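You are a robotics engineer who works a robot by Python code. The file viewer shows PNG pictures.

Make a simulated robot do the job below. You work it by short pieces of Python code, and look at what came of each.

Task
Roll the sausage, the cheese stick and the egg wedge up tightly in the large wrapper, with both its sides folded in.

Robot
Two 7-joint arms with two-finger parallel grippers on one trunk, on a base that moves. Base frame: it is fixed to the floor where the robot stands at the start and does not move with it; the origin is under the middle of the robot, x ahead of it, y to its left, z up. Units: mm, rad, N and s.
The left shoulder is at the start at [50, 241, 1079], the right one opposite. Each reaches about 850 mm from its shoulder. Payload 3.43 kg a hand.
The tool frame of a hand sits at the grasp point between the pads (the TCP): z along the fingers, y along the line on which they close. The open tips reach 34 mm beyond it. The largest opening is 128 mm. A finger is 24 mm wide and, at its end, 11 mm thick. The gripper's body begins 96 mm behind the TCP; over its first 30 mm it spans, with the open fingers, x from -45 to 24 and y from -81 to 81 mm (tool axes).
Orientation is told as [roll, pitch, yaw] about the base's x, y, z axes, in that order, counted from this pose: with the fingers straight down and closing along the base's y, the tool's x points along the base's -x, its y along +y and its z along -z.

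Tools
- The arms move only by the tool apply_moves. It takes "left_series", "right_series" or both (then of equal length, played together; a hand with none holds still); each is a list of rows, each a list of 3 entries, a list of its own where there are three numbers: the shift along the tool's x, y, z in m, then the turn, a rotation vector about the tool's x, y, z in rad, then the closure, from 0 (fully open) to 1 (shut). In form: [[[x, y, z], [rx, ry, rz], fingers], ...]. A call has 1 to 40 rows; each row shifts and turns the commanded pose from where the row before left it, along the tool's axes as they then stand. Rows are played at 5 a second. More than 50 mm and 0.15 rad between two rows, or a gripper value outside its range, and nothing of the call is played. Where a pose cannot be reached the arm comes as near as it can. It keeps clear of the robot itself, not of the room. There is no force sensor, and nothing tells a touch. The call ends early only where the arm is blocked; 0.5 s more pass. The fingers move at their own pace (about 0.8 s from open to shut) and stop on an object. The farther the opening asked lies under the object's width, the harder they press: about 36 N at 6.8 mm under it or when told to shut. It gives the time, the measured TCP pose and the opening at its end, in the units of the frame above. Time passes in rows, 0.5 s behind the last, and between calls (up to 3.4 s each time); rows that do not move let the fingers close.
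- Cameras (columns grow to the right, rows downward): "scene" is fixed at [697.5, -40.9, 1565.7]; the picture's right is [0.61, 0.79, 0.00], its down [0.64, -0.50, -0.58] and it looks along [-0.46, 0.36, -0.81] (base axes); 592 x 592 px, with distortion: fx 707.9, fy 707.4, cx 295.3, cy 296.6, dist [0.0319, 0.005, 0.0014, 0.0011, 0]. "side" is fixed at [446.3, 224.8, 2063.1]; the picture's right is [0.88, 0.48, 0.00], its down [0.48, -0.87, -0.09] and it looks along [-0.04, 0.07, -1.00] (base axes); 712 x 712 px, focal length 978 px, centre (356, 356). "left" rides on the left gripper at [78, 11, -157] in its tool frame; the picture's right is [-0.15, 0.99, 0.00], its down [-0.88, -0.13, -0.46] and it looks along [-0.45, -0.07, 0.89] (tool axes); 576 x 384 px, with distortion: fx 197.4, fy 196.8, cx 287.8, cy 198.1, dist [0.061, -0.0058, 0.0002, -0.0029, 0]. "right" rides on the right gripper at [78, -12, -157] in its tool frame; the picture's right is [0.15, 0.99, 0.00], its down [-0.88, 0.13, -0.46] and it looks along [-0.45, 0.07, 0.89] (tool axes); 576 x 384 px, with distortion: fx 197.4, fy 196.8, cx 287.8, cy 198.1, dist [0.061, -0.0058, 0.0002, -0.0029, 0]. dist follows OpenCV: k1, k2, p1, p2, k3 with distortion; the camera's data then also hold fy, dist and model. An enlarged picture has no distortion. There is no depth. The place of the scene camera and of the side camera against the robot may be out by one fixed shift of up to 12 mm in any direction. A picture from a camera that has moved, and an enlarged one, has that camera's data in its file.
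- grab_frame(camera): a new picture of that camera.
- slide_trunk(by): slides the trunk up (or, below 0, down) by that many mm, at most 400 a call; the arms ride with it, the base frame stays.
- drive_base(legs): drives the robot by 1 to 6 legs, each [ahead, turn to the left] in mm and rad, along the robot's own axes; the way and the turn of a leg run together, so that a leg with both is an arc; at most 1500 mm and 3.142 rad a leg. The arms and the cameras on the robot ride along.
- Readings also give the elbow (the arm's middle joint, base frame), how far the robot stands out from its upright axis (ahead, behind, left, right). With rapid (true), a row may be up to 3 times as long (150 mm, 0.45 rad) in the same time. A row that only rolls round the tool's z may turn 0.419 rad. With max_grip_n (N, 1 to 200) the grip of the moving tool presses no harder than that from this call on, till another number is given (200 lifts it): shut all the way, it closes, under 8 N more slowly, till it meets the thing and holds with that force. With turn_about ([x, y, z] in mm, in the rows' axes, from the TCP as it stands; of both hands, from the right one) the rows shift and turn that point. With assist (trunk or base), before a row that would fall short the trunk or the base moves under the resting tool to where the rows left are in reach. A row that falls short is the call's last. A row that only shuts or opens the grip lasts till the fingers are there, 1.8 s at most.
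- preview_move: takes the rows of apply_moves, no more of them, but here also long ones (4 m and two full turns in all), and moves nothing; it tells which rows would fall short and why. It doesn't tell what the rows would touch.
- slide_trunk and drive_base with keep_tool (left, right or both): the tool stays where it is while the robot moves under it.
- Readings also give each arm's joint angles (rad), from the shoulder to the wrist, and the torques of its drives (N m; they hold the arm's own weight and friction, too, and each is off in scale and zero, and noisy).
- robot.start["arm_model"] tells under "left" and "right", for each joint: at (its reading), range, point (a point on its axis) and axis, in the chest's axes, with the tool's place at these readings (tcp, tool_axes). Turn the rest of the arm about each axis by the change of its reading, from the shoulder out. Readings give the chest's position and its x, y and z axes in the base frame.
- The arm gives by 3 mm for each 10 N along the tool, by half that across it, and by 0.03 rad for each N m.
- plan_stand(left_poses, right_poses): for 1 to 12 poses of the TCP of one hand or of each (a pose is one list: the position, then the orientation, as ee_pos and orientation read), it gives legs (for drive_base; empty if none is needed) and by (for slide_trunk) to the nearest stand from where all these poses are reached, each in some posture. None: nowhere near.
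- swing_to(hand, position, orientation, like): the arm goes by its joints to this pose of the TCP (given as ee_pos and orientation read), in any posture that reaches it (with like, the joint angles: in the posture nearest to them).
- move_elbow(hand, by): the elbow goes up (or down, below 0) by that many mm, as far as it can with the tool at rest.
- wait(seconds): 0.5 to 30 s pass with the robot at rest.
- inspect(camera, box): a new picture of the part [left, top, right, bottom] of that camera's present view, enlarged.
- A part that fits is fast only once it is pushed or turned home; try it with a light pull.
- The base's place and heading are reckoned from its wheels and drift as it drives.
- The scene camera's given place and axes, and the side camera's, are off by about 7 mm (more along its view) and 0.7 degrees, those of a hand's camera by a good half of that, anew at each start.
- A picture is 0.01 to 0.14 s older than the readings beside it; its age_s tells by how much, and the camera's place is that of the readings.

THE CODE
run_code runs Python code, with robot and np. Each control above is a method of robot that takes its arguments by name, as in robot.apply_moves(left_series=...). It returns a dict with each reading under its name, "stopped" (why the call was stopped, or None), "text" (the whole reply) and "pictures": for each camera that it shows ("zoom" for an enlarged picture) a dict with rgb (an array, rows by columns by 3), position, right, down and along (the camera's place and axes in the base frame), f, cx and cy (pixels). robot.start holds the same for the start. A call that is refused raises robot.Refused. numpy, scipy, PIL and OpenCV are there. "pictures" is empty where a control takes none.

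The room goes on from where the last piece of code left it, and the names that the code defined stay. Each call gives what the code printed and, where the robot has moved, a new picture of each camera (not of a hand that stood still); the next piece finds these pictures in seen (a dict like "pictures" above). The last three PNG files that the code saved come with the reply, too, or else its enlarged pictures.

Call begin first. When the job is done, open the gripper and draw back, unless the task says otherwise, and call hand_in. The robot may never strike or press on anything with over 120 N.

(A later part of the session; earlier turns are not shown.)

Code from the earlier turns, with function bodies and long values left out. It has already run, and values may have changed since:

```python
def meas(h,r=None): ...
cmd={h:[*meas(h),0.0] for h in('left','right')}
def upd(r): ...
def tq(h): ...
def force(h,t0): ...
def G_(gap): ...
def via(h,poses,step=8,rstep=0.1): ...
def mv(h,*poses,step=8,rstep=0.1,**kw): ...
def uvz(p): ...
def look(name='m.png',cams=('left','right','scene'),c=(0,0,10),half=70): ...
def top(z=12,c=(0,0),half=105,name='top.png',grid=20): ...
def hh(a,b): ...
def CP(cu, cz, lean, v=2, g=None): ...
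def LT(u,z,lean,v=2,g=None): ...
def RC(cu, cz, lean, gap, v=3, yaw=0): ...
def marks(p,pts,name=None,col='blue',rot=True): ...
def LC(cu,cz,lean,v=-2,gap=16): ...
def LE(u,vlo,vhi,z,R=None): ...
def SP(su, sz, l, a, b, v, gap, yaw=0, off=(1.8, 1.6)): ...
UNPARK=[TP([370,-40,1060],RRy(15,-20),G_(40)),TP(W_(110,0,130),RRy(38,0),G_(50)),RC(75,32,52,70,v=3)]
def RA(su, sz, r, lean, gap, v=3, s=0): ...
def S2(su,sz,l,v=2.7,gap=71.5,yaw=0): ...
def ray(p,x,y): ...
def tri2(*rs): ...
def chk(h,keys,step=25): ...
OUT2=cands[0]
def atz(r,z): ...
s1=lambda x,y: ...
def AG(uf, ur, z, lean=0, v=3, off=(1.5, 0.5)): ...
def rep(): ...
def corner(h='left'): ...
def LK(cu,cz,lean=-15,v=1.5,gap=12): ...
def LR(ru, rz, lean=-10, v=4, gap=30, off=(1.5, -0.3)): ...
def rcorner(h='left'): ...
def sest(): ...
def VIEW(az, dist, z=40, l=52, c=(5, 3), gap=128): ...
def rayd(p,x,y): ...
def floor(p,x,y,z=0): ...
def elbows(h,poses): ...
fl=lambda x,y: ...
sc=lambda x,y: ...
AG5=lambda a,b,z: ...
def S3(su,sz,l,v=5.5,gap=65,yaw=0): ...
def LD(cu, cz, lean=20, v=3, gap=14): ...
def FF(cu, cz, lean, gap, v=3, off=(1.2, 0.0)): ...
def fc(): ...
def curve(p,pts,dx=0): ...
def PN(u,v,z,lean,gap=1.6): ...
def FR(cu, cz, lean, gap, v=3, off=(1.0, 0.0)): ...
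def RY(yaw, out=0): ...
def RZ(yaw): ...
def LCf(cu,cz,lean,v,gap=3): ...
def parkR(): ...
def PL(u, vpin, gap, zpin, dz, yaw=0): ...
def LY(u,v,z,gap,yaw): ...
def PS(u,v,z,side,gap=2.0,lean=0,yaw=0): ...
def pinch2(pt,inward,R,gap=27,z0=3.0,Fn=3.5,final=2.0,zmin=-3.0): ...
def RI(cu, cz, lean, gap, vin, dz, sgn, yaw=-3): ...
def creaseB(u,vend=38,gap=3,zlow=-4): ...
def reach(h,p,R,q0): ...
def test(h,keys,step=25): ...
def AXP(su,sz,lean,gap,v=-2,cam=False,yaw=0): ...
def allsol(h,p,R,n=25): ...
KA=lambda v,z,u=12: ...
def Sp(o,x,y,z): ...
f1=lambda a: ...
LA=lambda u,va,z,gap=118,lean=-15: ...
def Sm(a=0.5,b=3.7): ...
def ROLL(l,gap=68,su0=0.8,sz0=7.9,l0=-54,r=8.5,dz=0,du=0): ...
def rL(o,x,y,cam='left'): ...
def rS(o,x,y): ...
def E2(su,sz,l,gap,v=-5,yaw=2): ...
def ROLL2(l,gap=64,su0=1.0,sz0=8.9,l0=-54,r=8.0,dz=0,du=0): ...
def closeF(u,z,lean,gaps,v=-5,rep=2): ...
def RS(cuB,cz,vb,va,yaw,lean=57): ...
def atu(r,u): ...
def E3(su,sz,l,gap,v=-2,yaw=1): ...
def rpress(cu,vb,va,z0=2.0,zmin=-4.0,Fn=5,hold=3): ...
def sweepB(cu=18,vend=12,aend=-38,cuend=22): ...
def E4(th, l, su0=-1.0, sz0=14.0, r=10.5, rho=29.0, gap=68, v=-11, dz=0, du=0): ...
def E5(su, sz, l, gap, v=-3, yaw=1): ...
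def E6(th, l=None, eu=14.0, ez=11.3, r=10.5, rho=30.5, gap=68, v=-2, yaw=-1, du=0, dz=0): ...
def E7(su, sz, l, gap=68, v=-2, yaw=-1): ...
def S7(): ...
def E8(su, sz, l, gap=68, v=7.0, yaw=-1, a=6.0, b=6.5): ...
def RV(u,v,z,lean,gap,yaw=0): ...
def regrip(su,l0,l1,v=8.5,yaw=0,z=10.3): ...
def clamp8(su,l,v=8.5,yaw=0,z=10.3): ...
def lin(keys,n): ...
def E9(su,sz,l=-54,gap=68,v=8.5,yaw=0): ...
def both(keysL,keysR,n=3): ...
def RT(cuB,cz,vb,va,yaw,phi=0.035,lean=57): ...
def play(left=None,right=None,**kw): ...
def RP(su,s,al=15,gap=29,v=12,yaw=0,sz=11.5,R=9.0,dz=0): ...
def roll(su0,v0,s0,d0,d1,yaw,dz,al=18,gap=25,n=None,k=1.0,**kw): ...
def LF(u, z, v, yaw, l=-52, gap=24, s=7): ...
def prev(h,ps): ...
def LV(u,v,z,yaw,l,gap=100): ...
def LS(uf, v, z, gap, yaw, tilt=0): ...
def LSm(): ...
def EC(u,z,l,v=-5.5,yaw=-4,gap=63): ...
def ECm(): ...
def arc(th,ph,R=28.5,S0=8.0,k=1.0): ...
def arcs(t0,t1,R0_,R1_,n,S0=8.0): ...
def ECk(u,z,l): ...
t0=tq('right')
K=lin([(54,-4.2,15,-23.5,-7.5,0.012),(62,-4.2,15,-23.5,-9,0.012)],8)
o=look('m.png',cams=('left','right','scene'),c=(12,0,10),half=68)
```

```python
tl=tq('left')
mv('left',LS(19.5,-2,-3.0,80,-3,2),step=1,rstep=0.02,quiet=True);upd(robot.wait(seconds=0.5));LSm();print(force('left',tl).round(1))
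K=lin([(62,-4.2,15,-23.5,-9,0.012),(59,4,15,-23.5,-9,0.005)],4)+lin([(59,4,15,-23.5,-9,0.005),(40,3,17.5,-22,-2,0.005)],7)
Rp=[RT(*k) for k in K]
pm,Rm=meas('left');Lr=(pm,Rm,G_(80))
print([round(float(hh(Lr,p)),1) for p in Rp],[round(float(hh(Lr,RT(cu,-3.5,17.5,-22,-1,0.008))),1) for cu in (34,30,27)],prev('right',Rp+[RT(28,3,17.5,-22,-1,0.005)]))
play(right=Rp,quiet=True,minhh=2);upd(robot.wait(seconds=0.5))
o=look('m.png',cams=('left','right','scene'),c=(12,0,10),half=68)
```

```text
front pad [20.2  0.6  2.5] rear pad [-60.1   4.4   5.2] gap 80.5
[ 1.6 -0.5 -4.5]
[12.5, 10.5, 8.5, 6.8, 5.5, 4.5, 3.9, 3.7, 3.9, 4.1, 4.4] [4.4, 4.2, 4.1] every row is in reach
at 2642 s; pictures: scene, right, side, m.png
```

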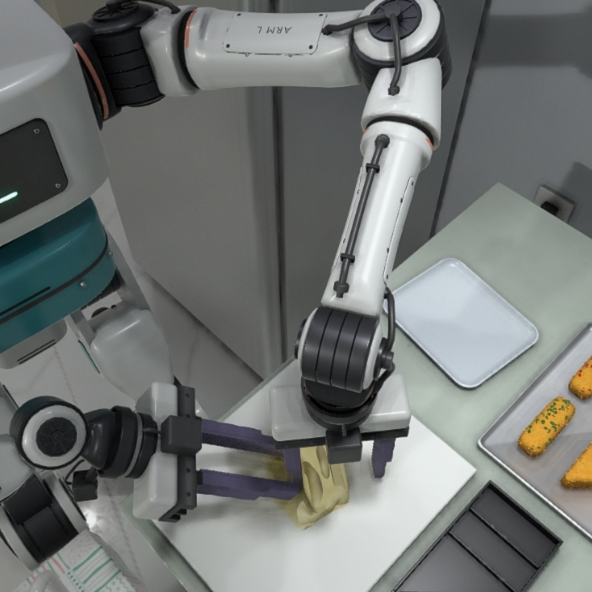

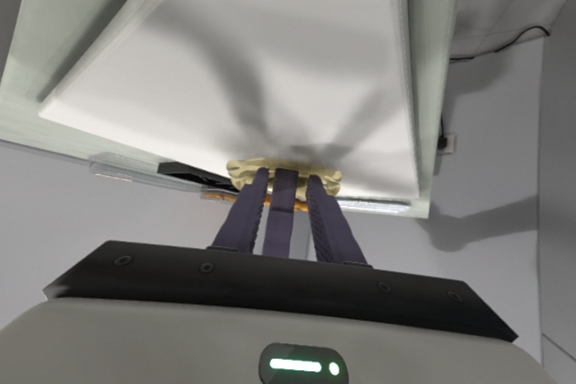

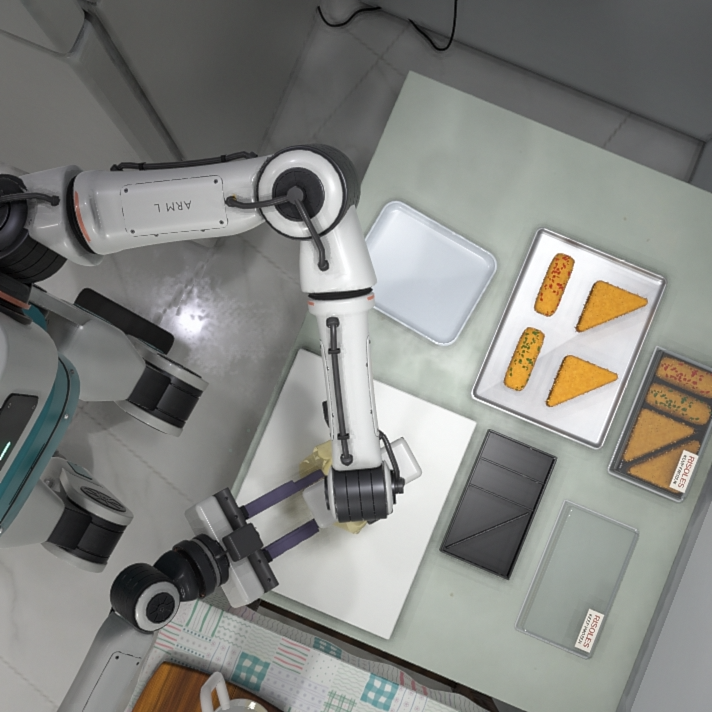

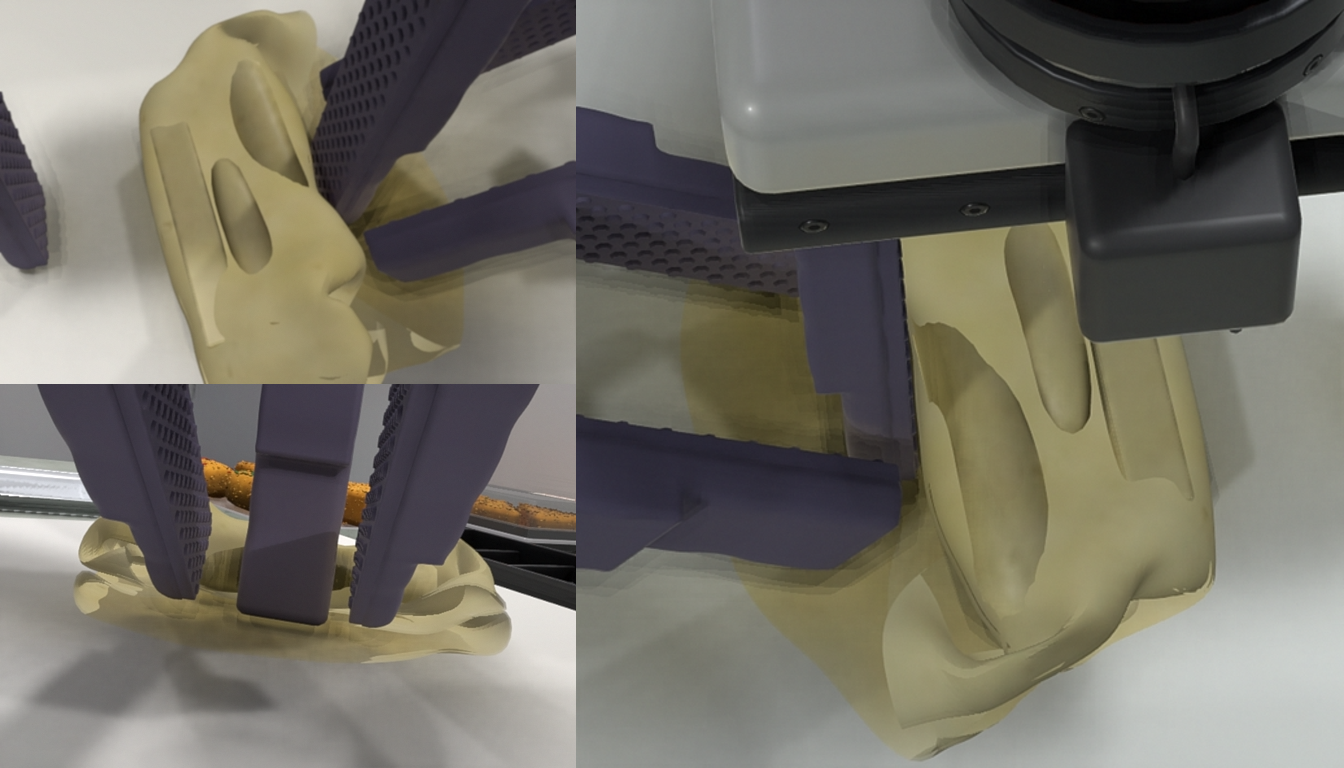

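```python
K=lin([(40,3,17.5,-22,-2,0.005),(33,-0.5,17.5,-22,-1,0.005),(28.5,-0.8,17.5,-22,0,0.005),(28,-4,17.5,-22,0,0.008)],9)
play(right=[RT(*k) for k in K],quiet=True,minhh=2);upd(robot.wait(seconds=0.6))
print(np.round(uvz(meas('right')[0])-uvz(cmd['right'][0]),1),np.round(force('right',t0),1))
o=look('m1.png',cams=('left','right','scene'),c=(12,0,10),half=68)
mv('left',LS(20.5,-2,2,80,-3,1),step=1.5,quiet=True,minhh=0)
mv('left',LS(23.5,-2,4,80,-3),step=1.5,quiet=True,minhh=0)
mv('left',LS(24,-2,26,80,-3),step=3,quiet=True,minhh=0)
keys=[LS(22,-2,52,80,-3),LV(-25,0,68,35,-12,84),LV(-40,0,60,-2,-30,100),LV(-46,0,45,-1,-50,124)]
ps,c=chk('left',keys,step=12); print(c,prev('left',ps))
play(left=ps,quiet=True,minhh=1,max_grip_n=7); upd(robot.wait(seconds=0.6))
o=look('m.png',cams=('left','right','scene'),c=(5,0,12),half=70)
top(z=10,c=(10,0),half=80,name='top.png',grid=10)
```

```text
[-3.1 -0.5  6.1] [ 1.8  1.5 -5. ]
(262, 9, 186, 76) every row is in reach
at 2655 s; pictures: scene, right, left, side, m1.png, m.png, top.png
```

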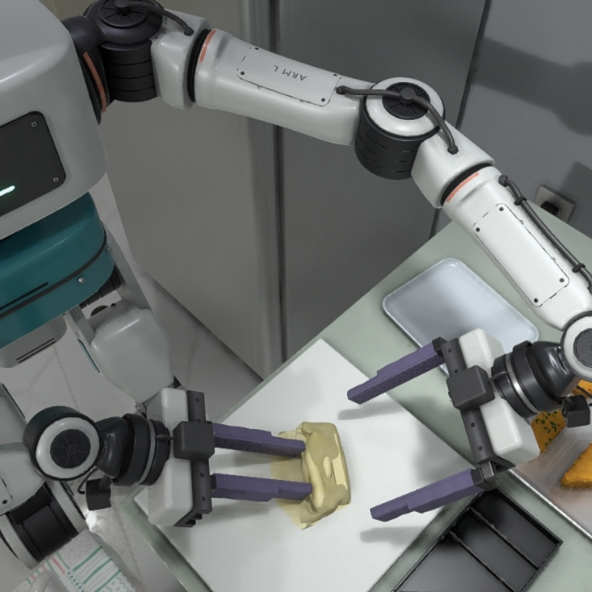

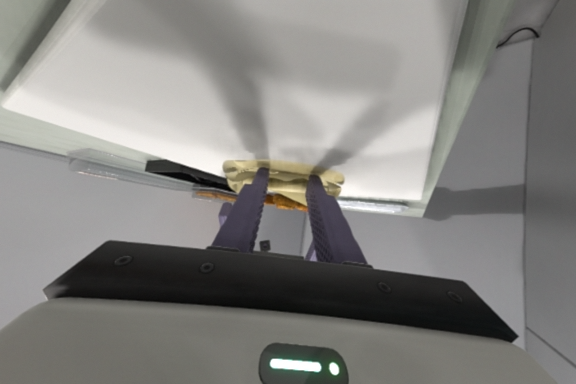

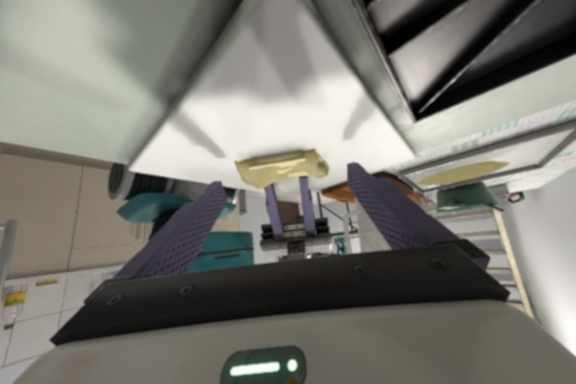

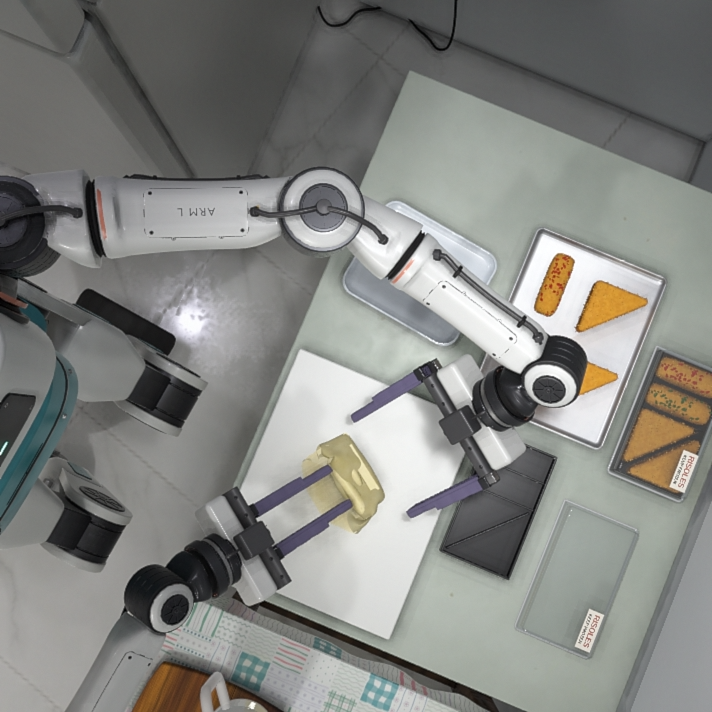

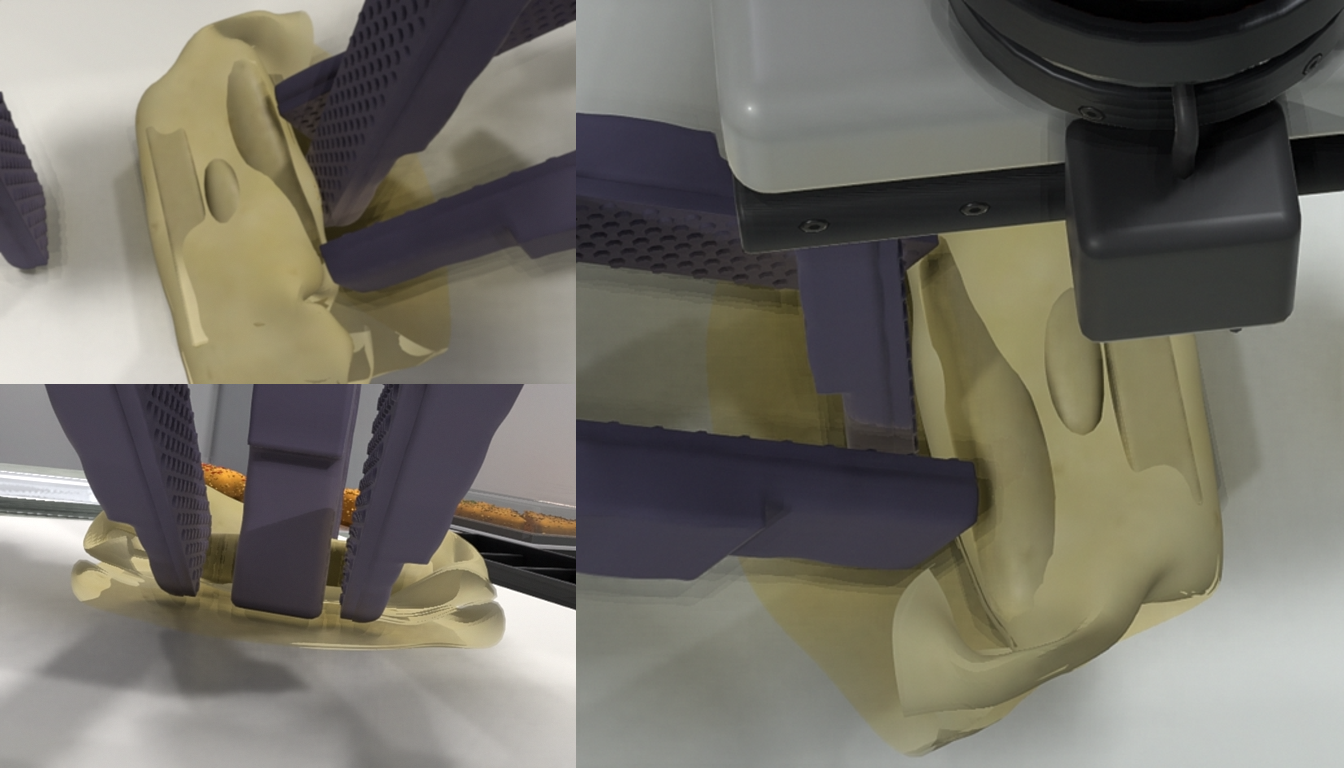

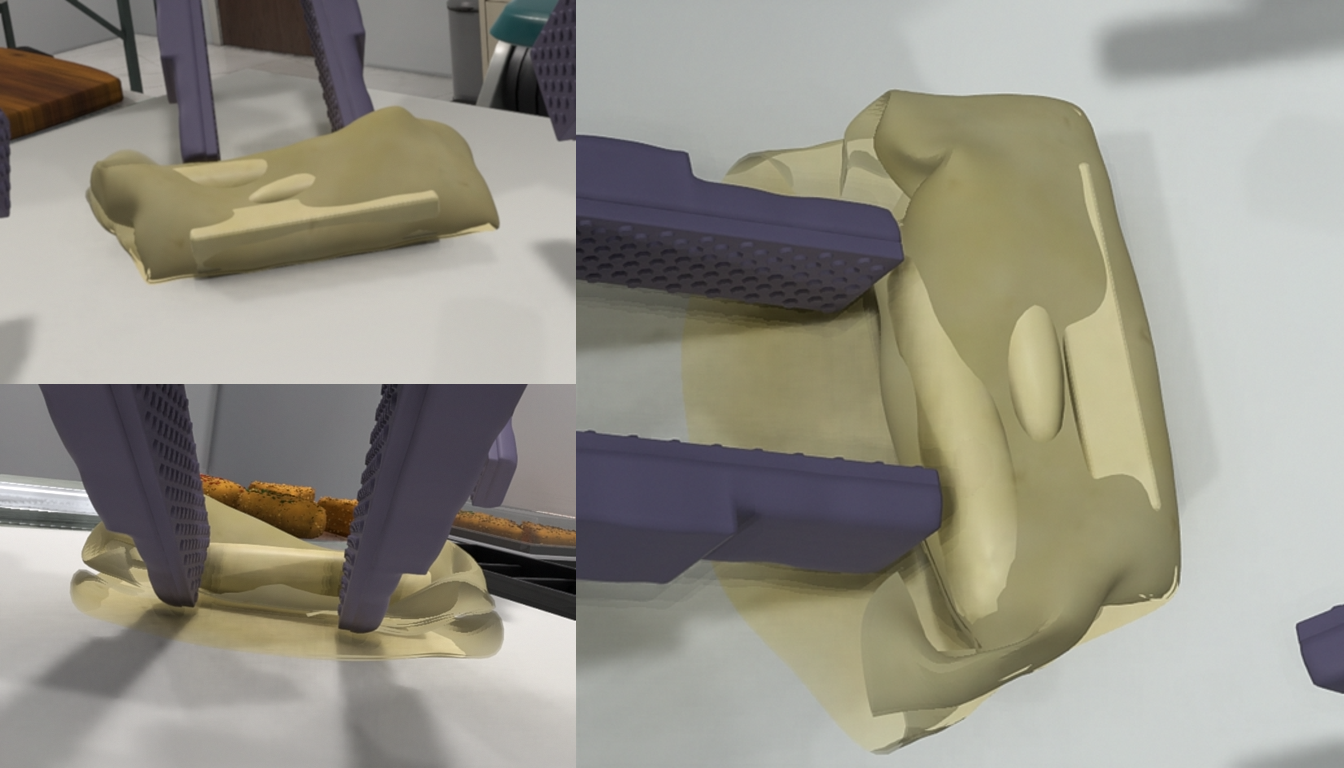

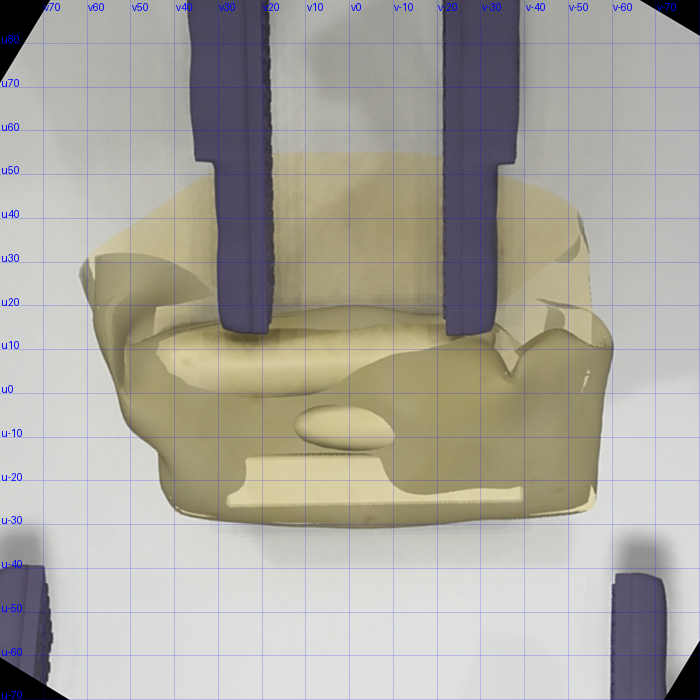

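```python
keys=[EC(-24,30,-52,-5,1,126),EC(-19.5,8.2,-54,-5,1,126)]
ps,c=chk('left',keys,step=4); print(c, prev('left',ps))
play(left=ps,quiet=True,max_grip_n=7); upd(robot.wait(seconds=0.6)); ECm()
for g,v in ((116,-5),(106,-5),(97,-4.5),(89,-4)):
    mv('left',EC(-19.5,7.6,-54,v,1,g),quiet=True); upd(robot.wait(seconds=0.8))
ECm()
o=look('m.png',cams=('left','right','scene'),c=(0,0,12),half=70)
top(z=10,c=(5,0),half=75,name='top.png',grid=10)
```

```text
(432, 38, 276, 30) every row is in reach
lean -53.4 S [-20.3   9.9] v -1.9 gap 124.0 low corner [-20.5   5.4]
lean -53.2 S [-21.  11.] v -1.1 gap 91.4 low corner [-21.2   6.5]
at 2667 s; pictures: scene, left, side, m.png, top.png
```

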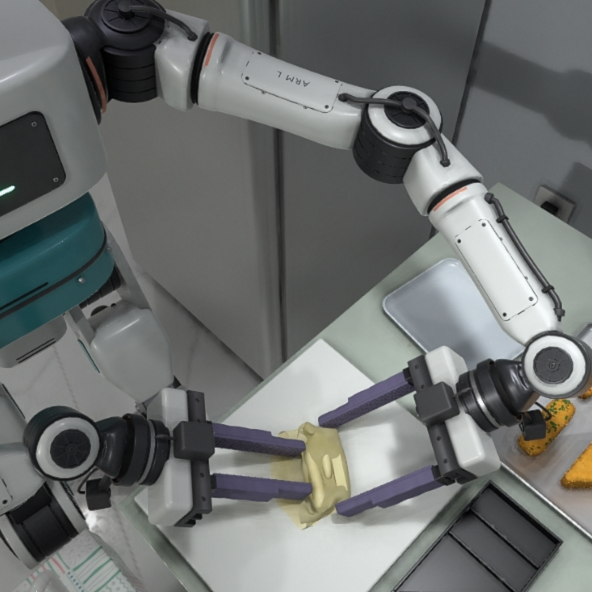

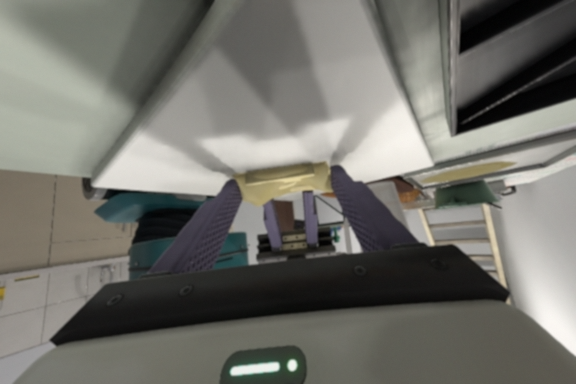

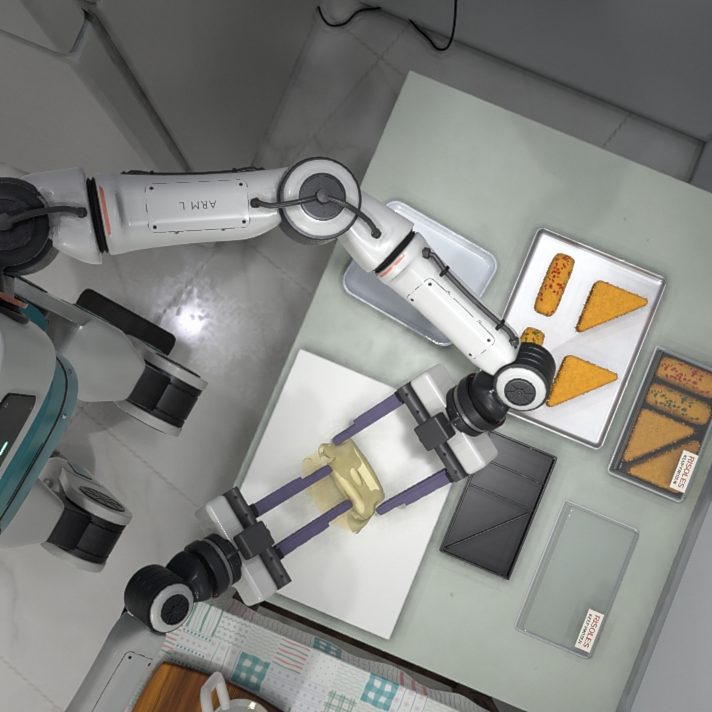

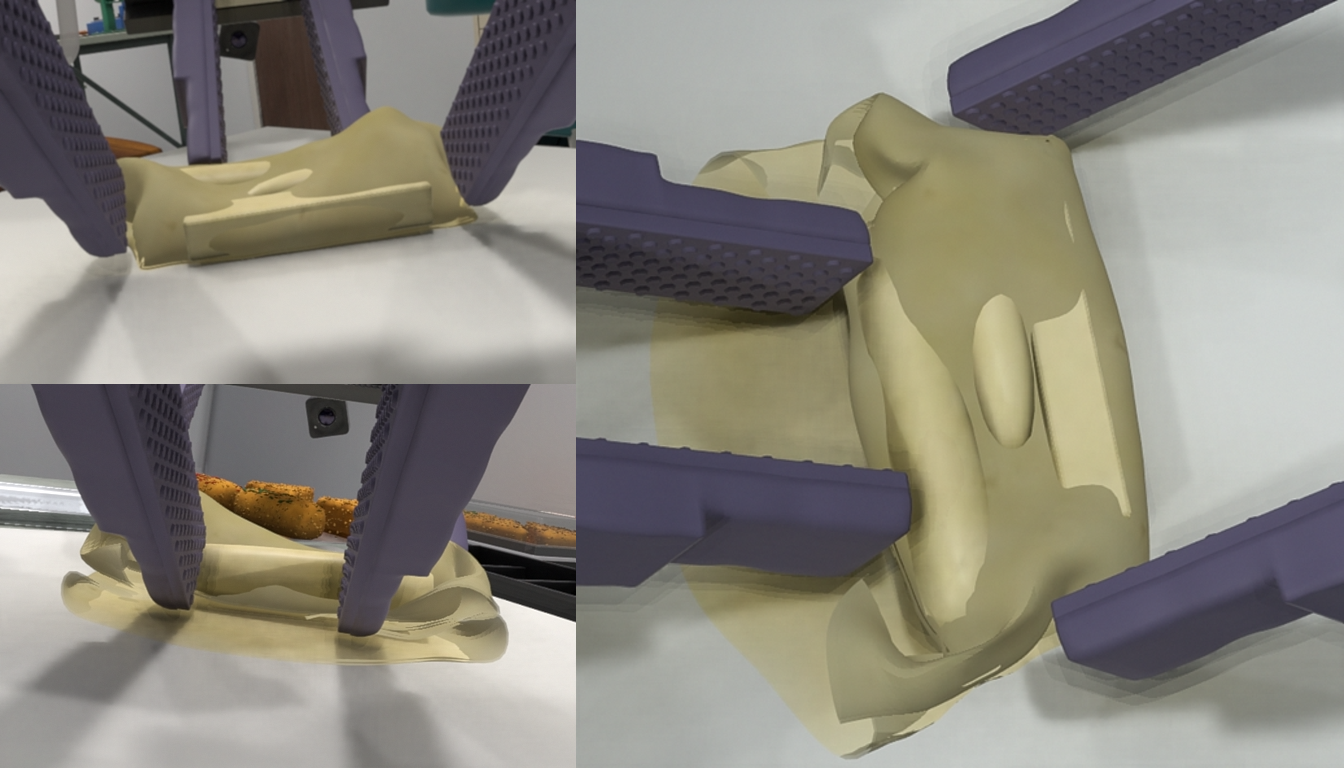

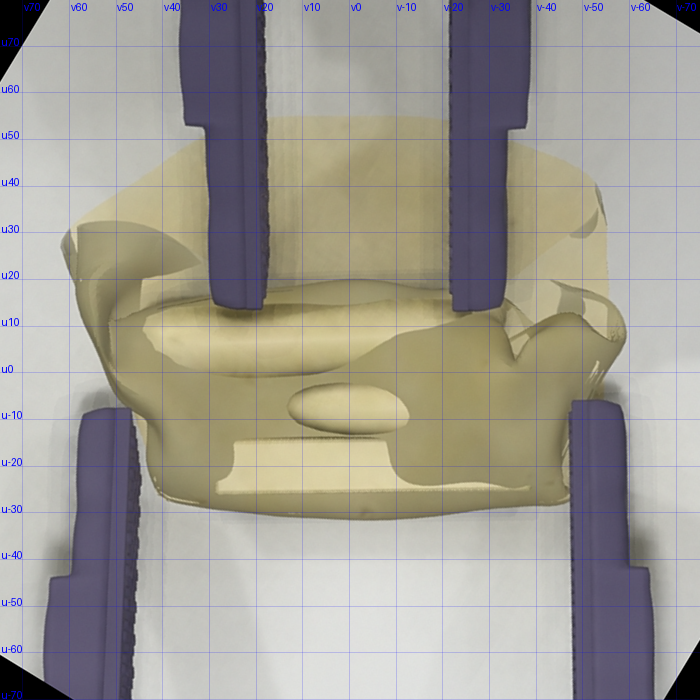

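```python
for g,v in ((84,-3.8),(79,-3.6),(75,-3.5),(70,-3.5),(63,-3.5)):
    mv('left',EC(-18.8,6.0,-54,v,1,g),quiet=True); upd(robot.wait(seconds=0.9))
upd(robot.wait(seconds=0.6));ECm()
o=look('m.png',cams=('left','right','scene'),c=(0,0,12),half=70)
top(z=10,c=(5,0),half=75,name='top.png',grid=10)
```

```text
lean -53.2 S [-19.1   8.8] v -0.8 gap 70.8 low corner [-19.3   4.3]
at 2678 s; pictures: scene, left, side, m.png, top.png
```

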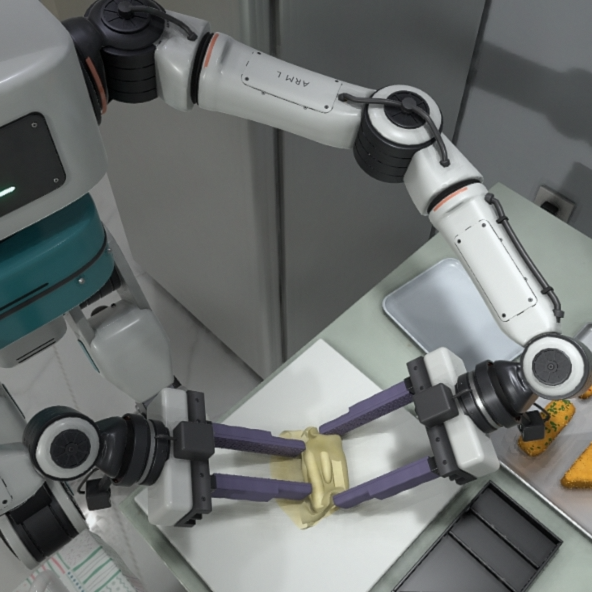

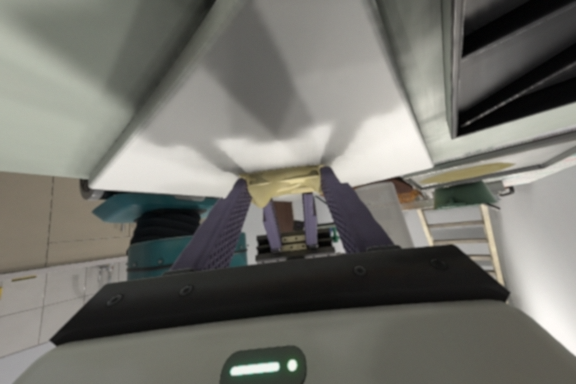

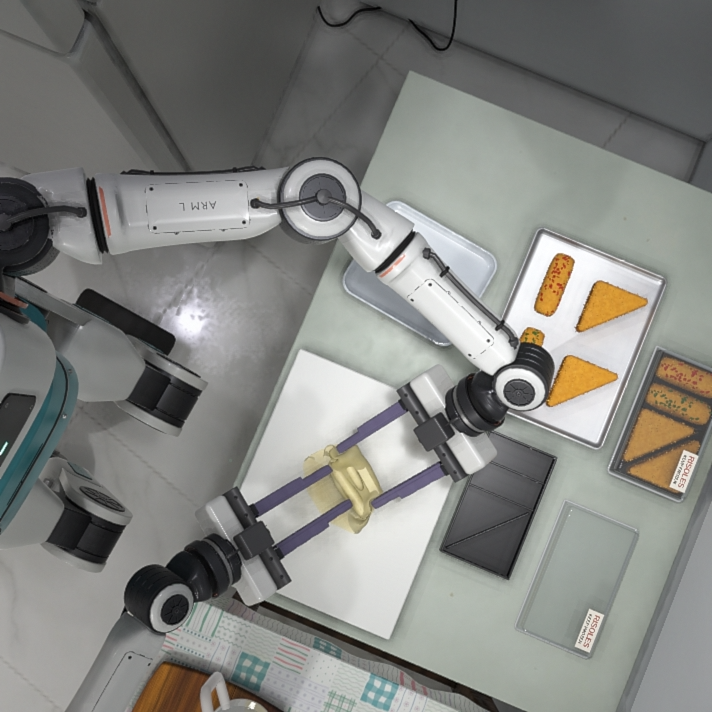

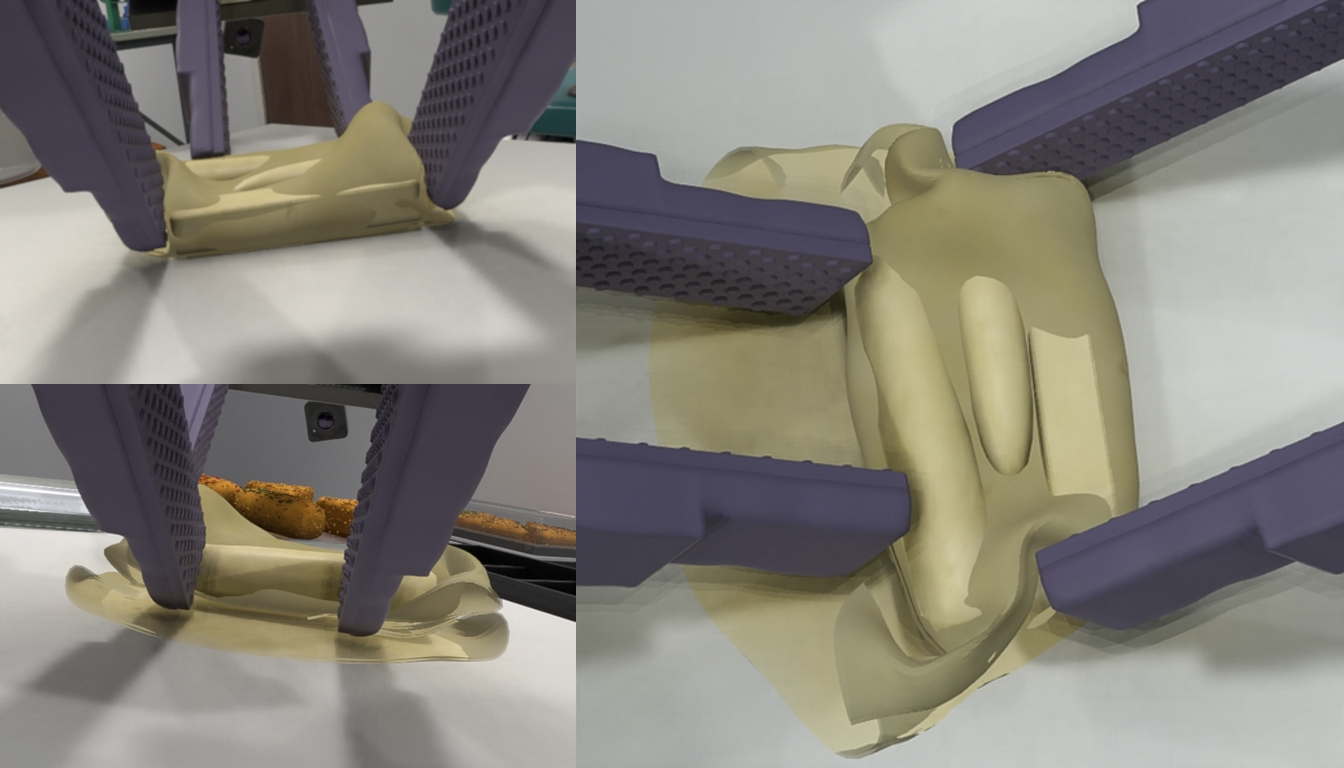

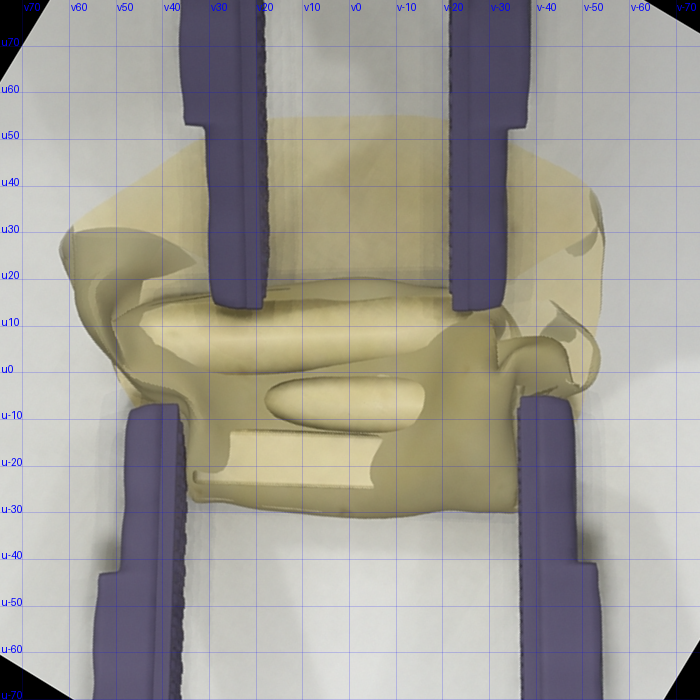

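```python
def flip(th,phi=None,d=27.3,S0=8.5,dz=0,du=0):
    phi=0.92*th if phi is None else phi
    f=np.radians(phi);g=f-np.radians(4.5)
    u=S0+9.5*f-d*np.cos(g)+du; z=11+d*np.sin(g)+dz
    zo=np.interp(th,[0,20],[-2.8,-1.8]);uo=np.interp(th,[0,20],[0,0.8])
    return EC(u+uo,z+zo,-54+th,-3.5+0.017*(u+19),1,63)
print((uvz(flip(0)[0])-uvz(cmd['left'][0])).round(1))
K=lin([(28,-4,17.5,-22,0,0.008),(29.5,2,17.5,-22,0,0.004)],3)+lin([(29.5,2,17.5,-22,0,0.004),(40,6,17.5,-22,0,0)],3)+lin([(40,6,17.5,-22,0,0),(112,20,25,-40,-5,0.0)],7)
Rp=[RT(*k) for k in K];print(chk('right',[Rp[-1]],step=15)[1])
play(right=Rp,quiet=True)
play(left=[flip(t) for t in np.linspace(0,48,13)[1:]],quiet=True,minhh=10);upd(robot.wait(seconds=0.5));ECm()
o=look('m.png',cams=('left','right','scene'),c=(15,0,15),half=70)
top(z=10,c=(15,0),half=75,name='top.png',grid=10)
```

```text
[0.1 0.  0.1]
(41, 33, 30, 17)
lean -5.4 S [-7.  28.7] v -0.1 gap 70.7 low corner [-10.5  25.8]
at 2684 s; pictures: scene, right, left, side, m.png, top.png
```

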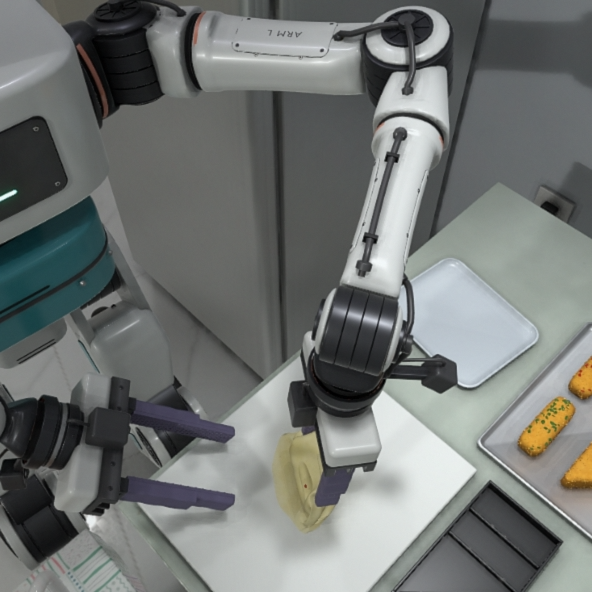

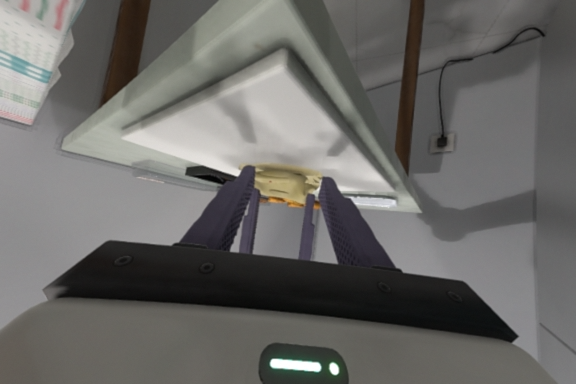

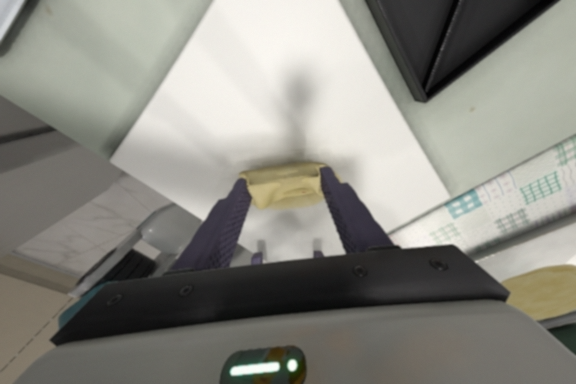

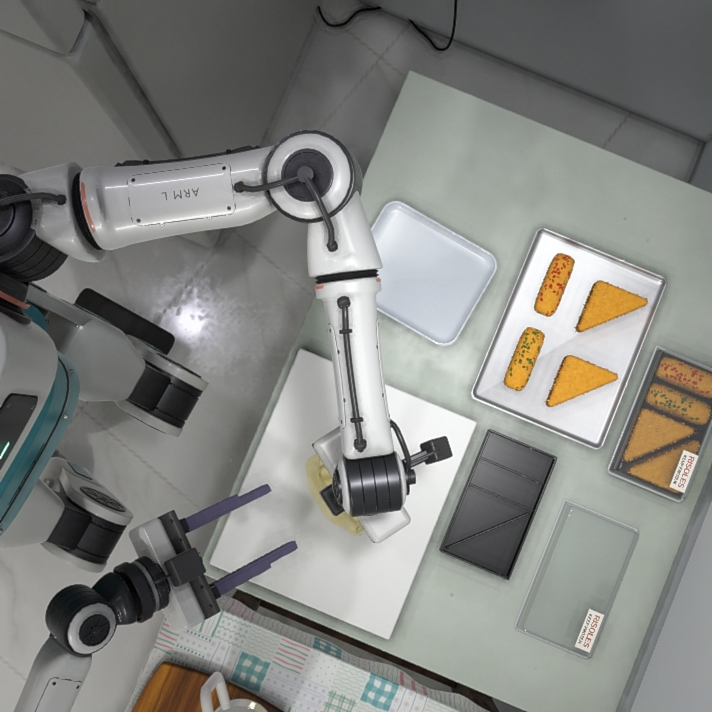

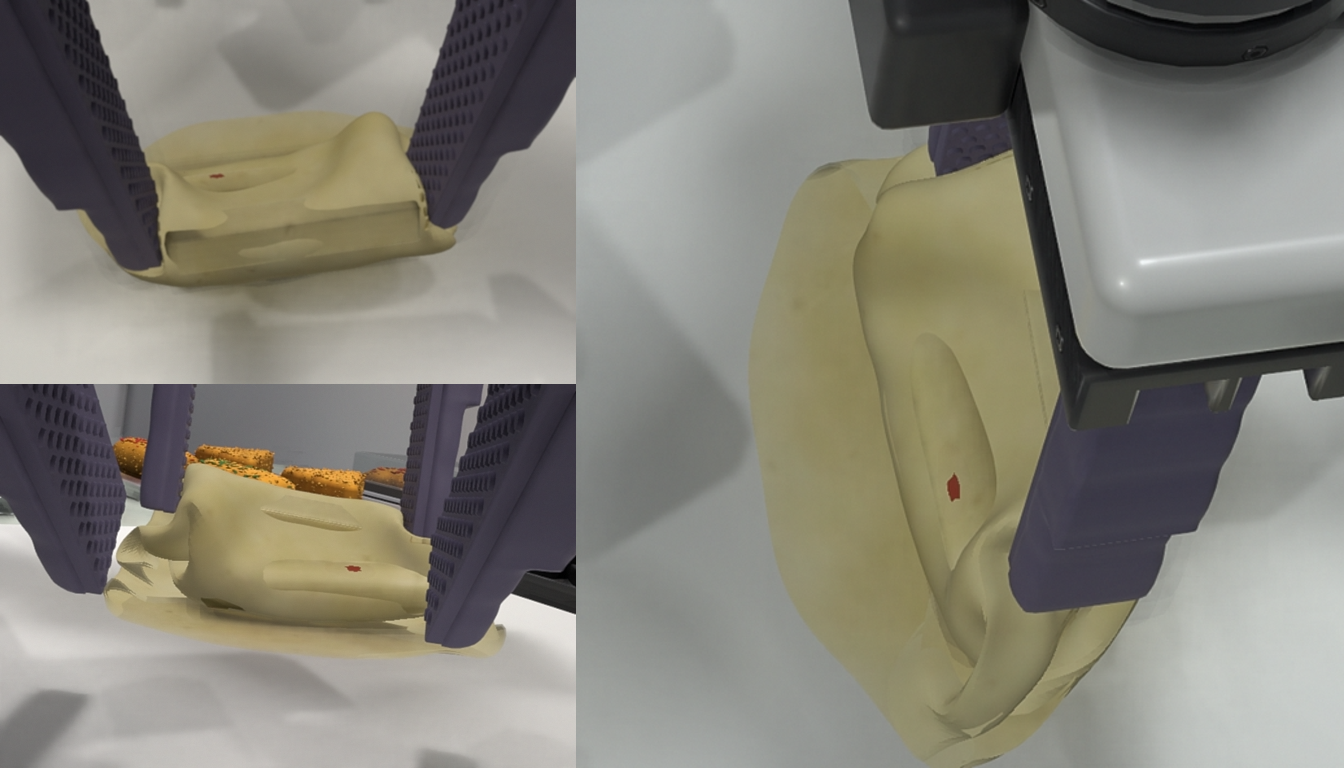

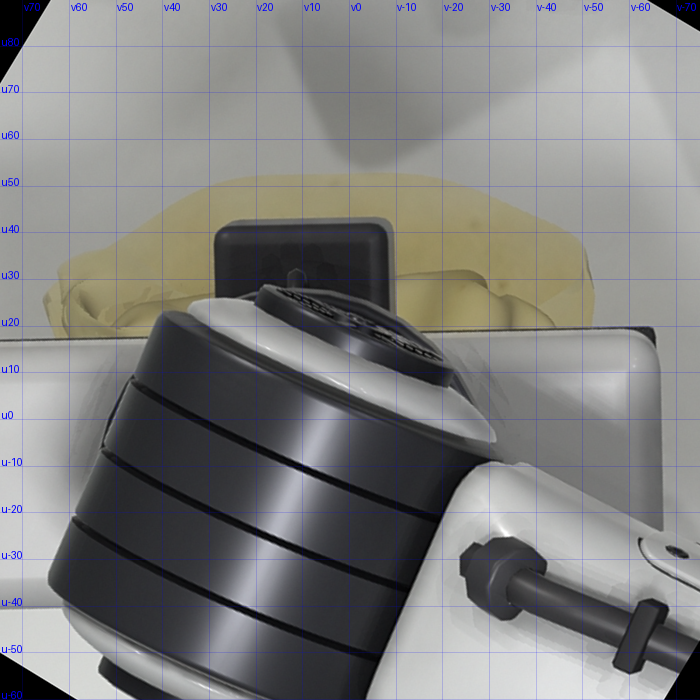

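```python
print('red',tri2(rL(o,217,176),rL(o,353,568,'right'),rS(o,954,487)))
print('tail',atz(rS(o,752,400),1),'front',atz(rS(o,886,420),8),atz(rS(o,855,270),10),'rear',atz(rL(o,300,275),12))
ps,c=chk('right',[RT(160,24,20,-40,-7.5,0)]);print(c);assert c[0]>15 and c[2]>15
play(right=ps,quiet=True)
ps=[flip(t,dz=-1) for t in np.linspace(48,76,8)[1:]];print([round(hh(tuple(cmd['right']),p)) for p in ps])
play(left=ps,quiet=True,minhh=10);upd(robot.wait(seconds=0.5));ECm()
o=look('m.png',cams=('left','right','scene'),c=(20,0,15),half=70)
top(z=10,c=(15,0),half=75,name='top.png',grid=10)
```

```text
red (array([19.8, 19.8, 19.7]), [0.8, 0.7, 0.1])
tail [53.  -9.1  1. ] front [29.4  1.   8. ] [ 31.  -27.9  10. ] rear [-11.7  -0.2  12. ]
(107, 98, 36, 39)
[109, 96, 82, 67, 53, 41, 35]
lean 22.5 S [10.2 35. ] v 0.0 gap 70.7 low corner [28.  24.9]
at 2691 s; pictures: scene, right, left, side, m.png, top.png
```

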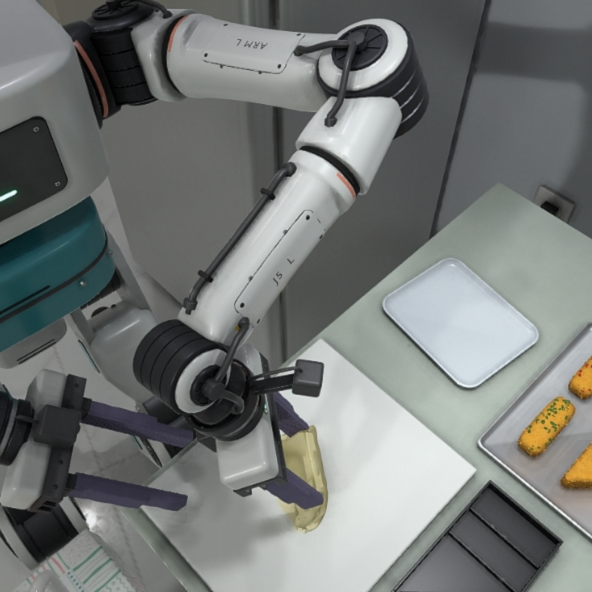

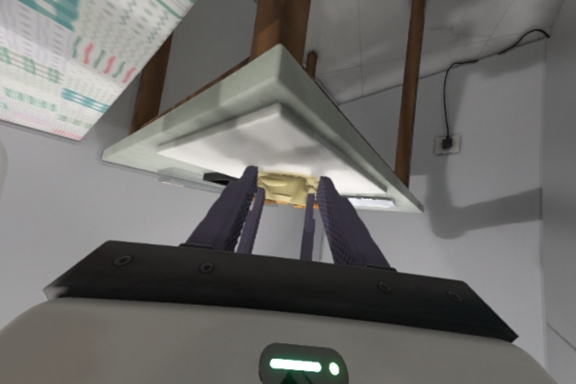

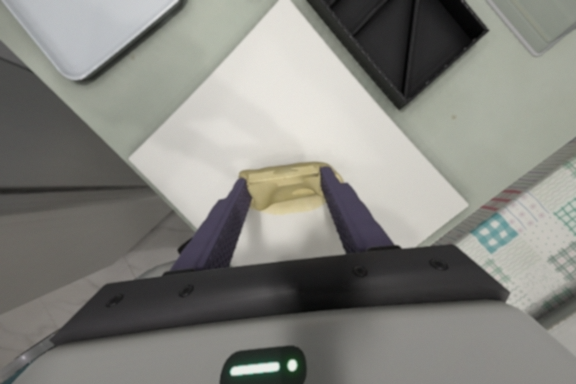

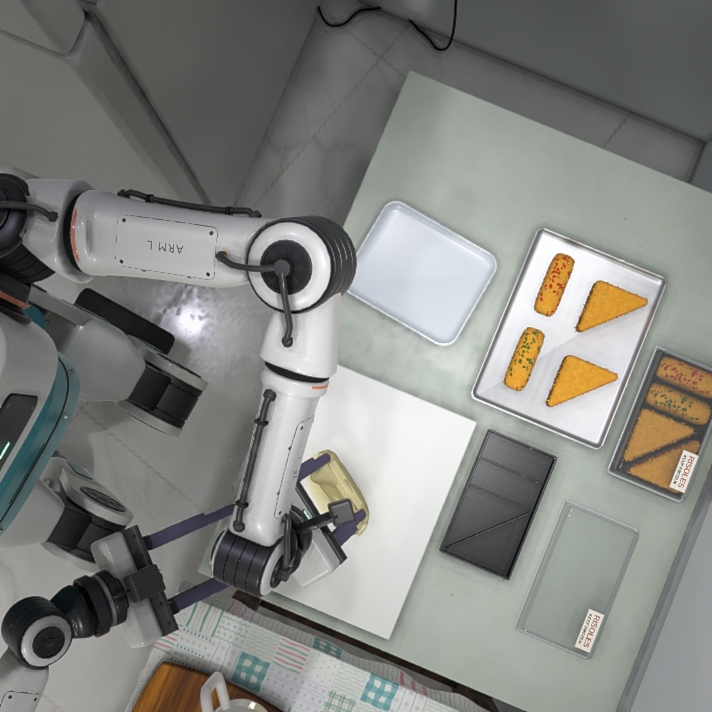

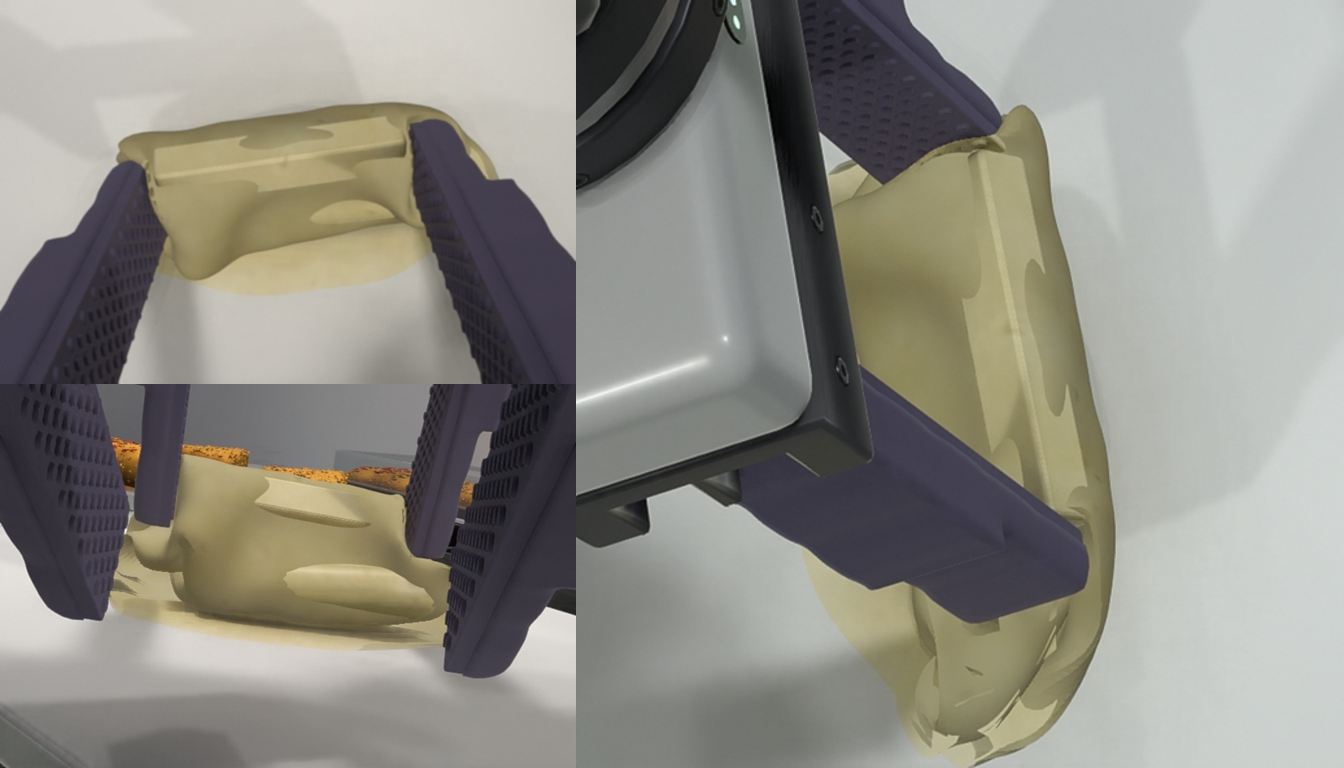

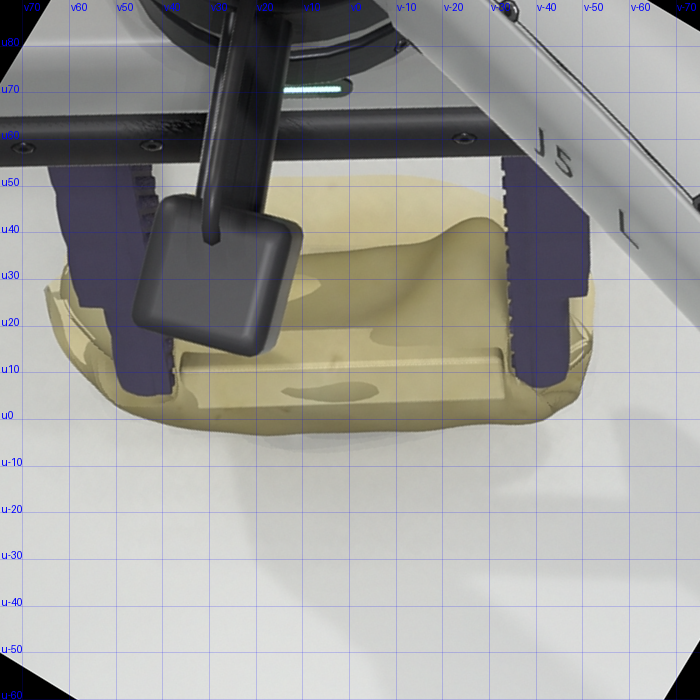

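```python
print([(uvz(p[0]+34*p[1][:,2]).round(0)) for p in OUT2],[(uvz(p[0]+34*p[1][:,2]).round(0)) for p in UNPARK])
ps,c=chk('right',[RC(165,50,53,60,v=-8,yaw=-15)]+OUT2,step=22);print(c,prev('right',ps))
def ECf(u,z,l): return EC(u+0.5,z-1.3,l,-3.5+0.017*(u+19),1,63)
FK=[(19,38,36),(29,39,50),(39,38,50),(48,34,50),(55,28,50),(59,22,50)]
pl=via('left',[ECf(*k) for k in FK],step=4,rstep=0.06)
print(len(pl),[round(hh(ps[-1],p)) for p in pl],chk('left',[ECf(*k) for k in FK],step=8)[1],elbows('left',pl[::3]).round().tolist())
```

```text
[array([177.,   5.,  50.]), array([239.,  10.,  95.]), array([308.,  10., 202.]), array([479.,  96., 269.])] [array([238.,  14., 269.]), array([110.,  -0., 130.]), array([68.,  3., 41.])]
(130, 28, 30, 61) every row is in reach
21 [208, 199, 192, 187, 184, 174, 165, 158, 151, 147, 144, 141, 138, 137, 135, 133, 132, 131, 130, 131, 131] (47, 0, 22, 36) [[335.0, 334.0, 1162.0], [343.0, 297.0, 1165.0], [349.0, 258.0, 1162.0], [351.0, 219.0, 1154.0], [351.0, 212.0, 1152.0], [351.0, 204.0, 1148.0], [351.0, 197.0, 1142.0]]
at 2691 s; pictures: scene, side
```

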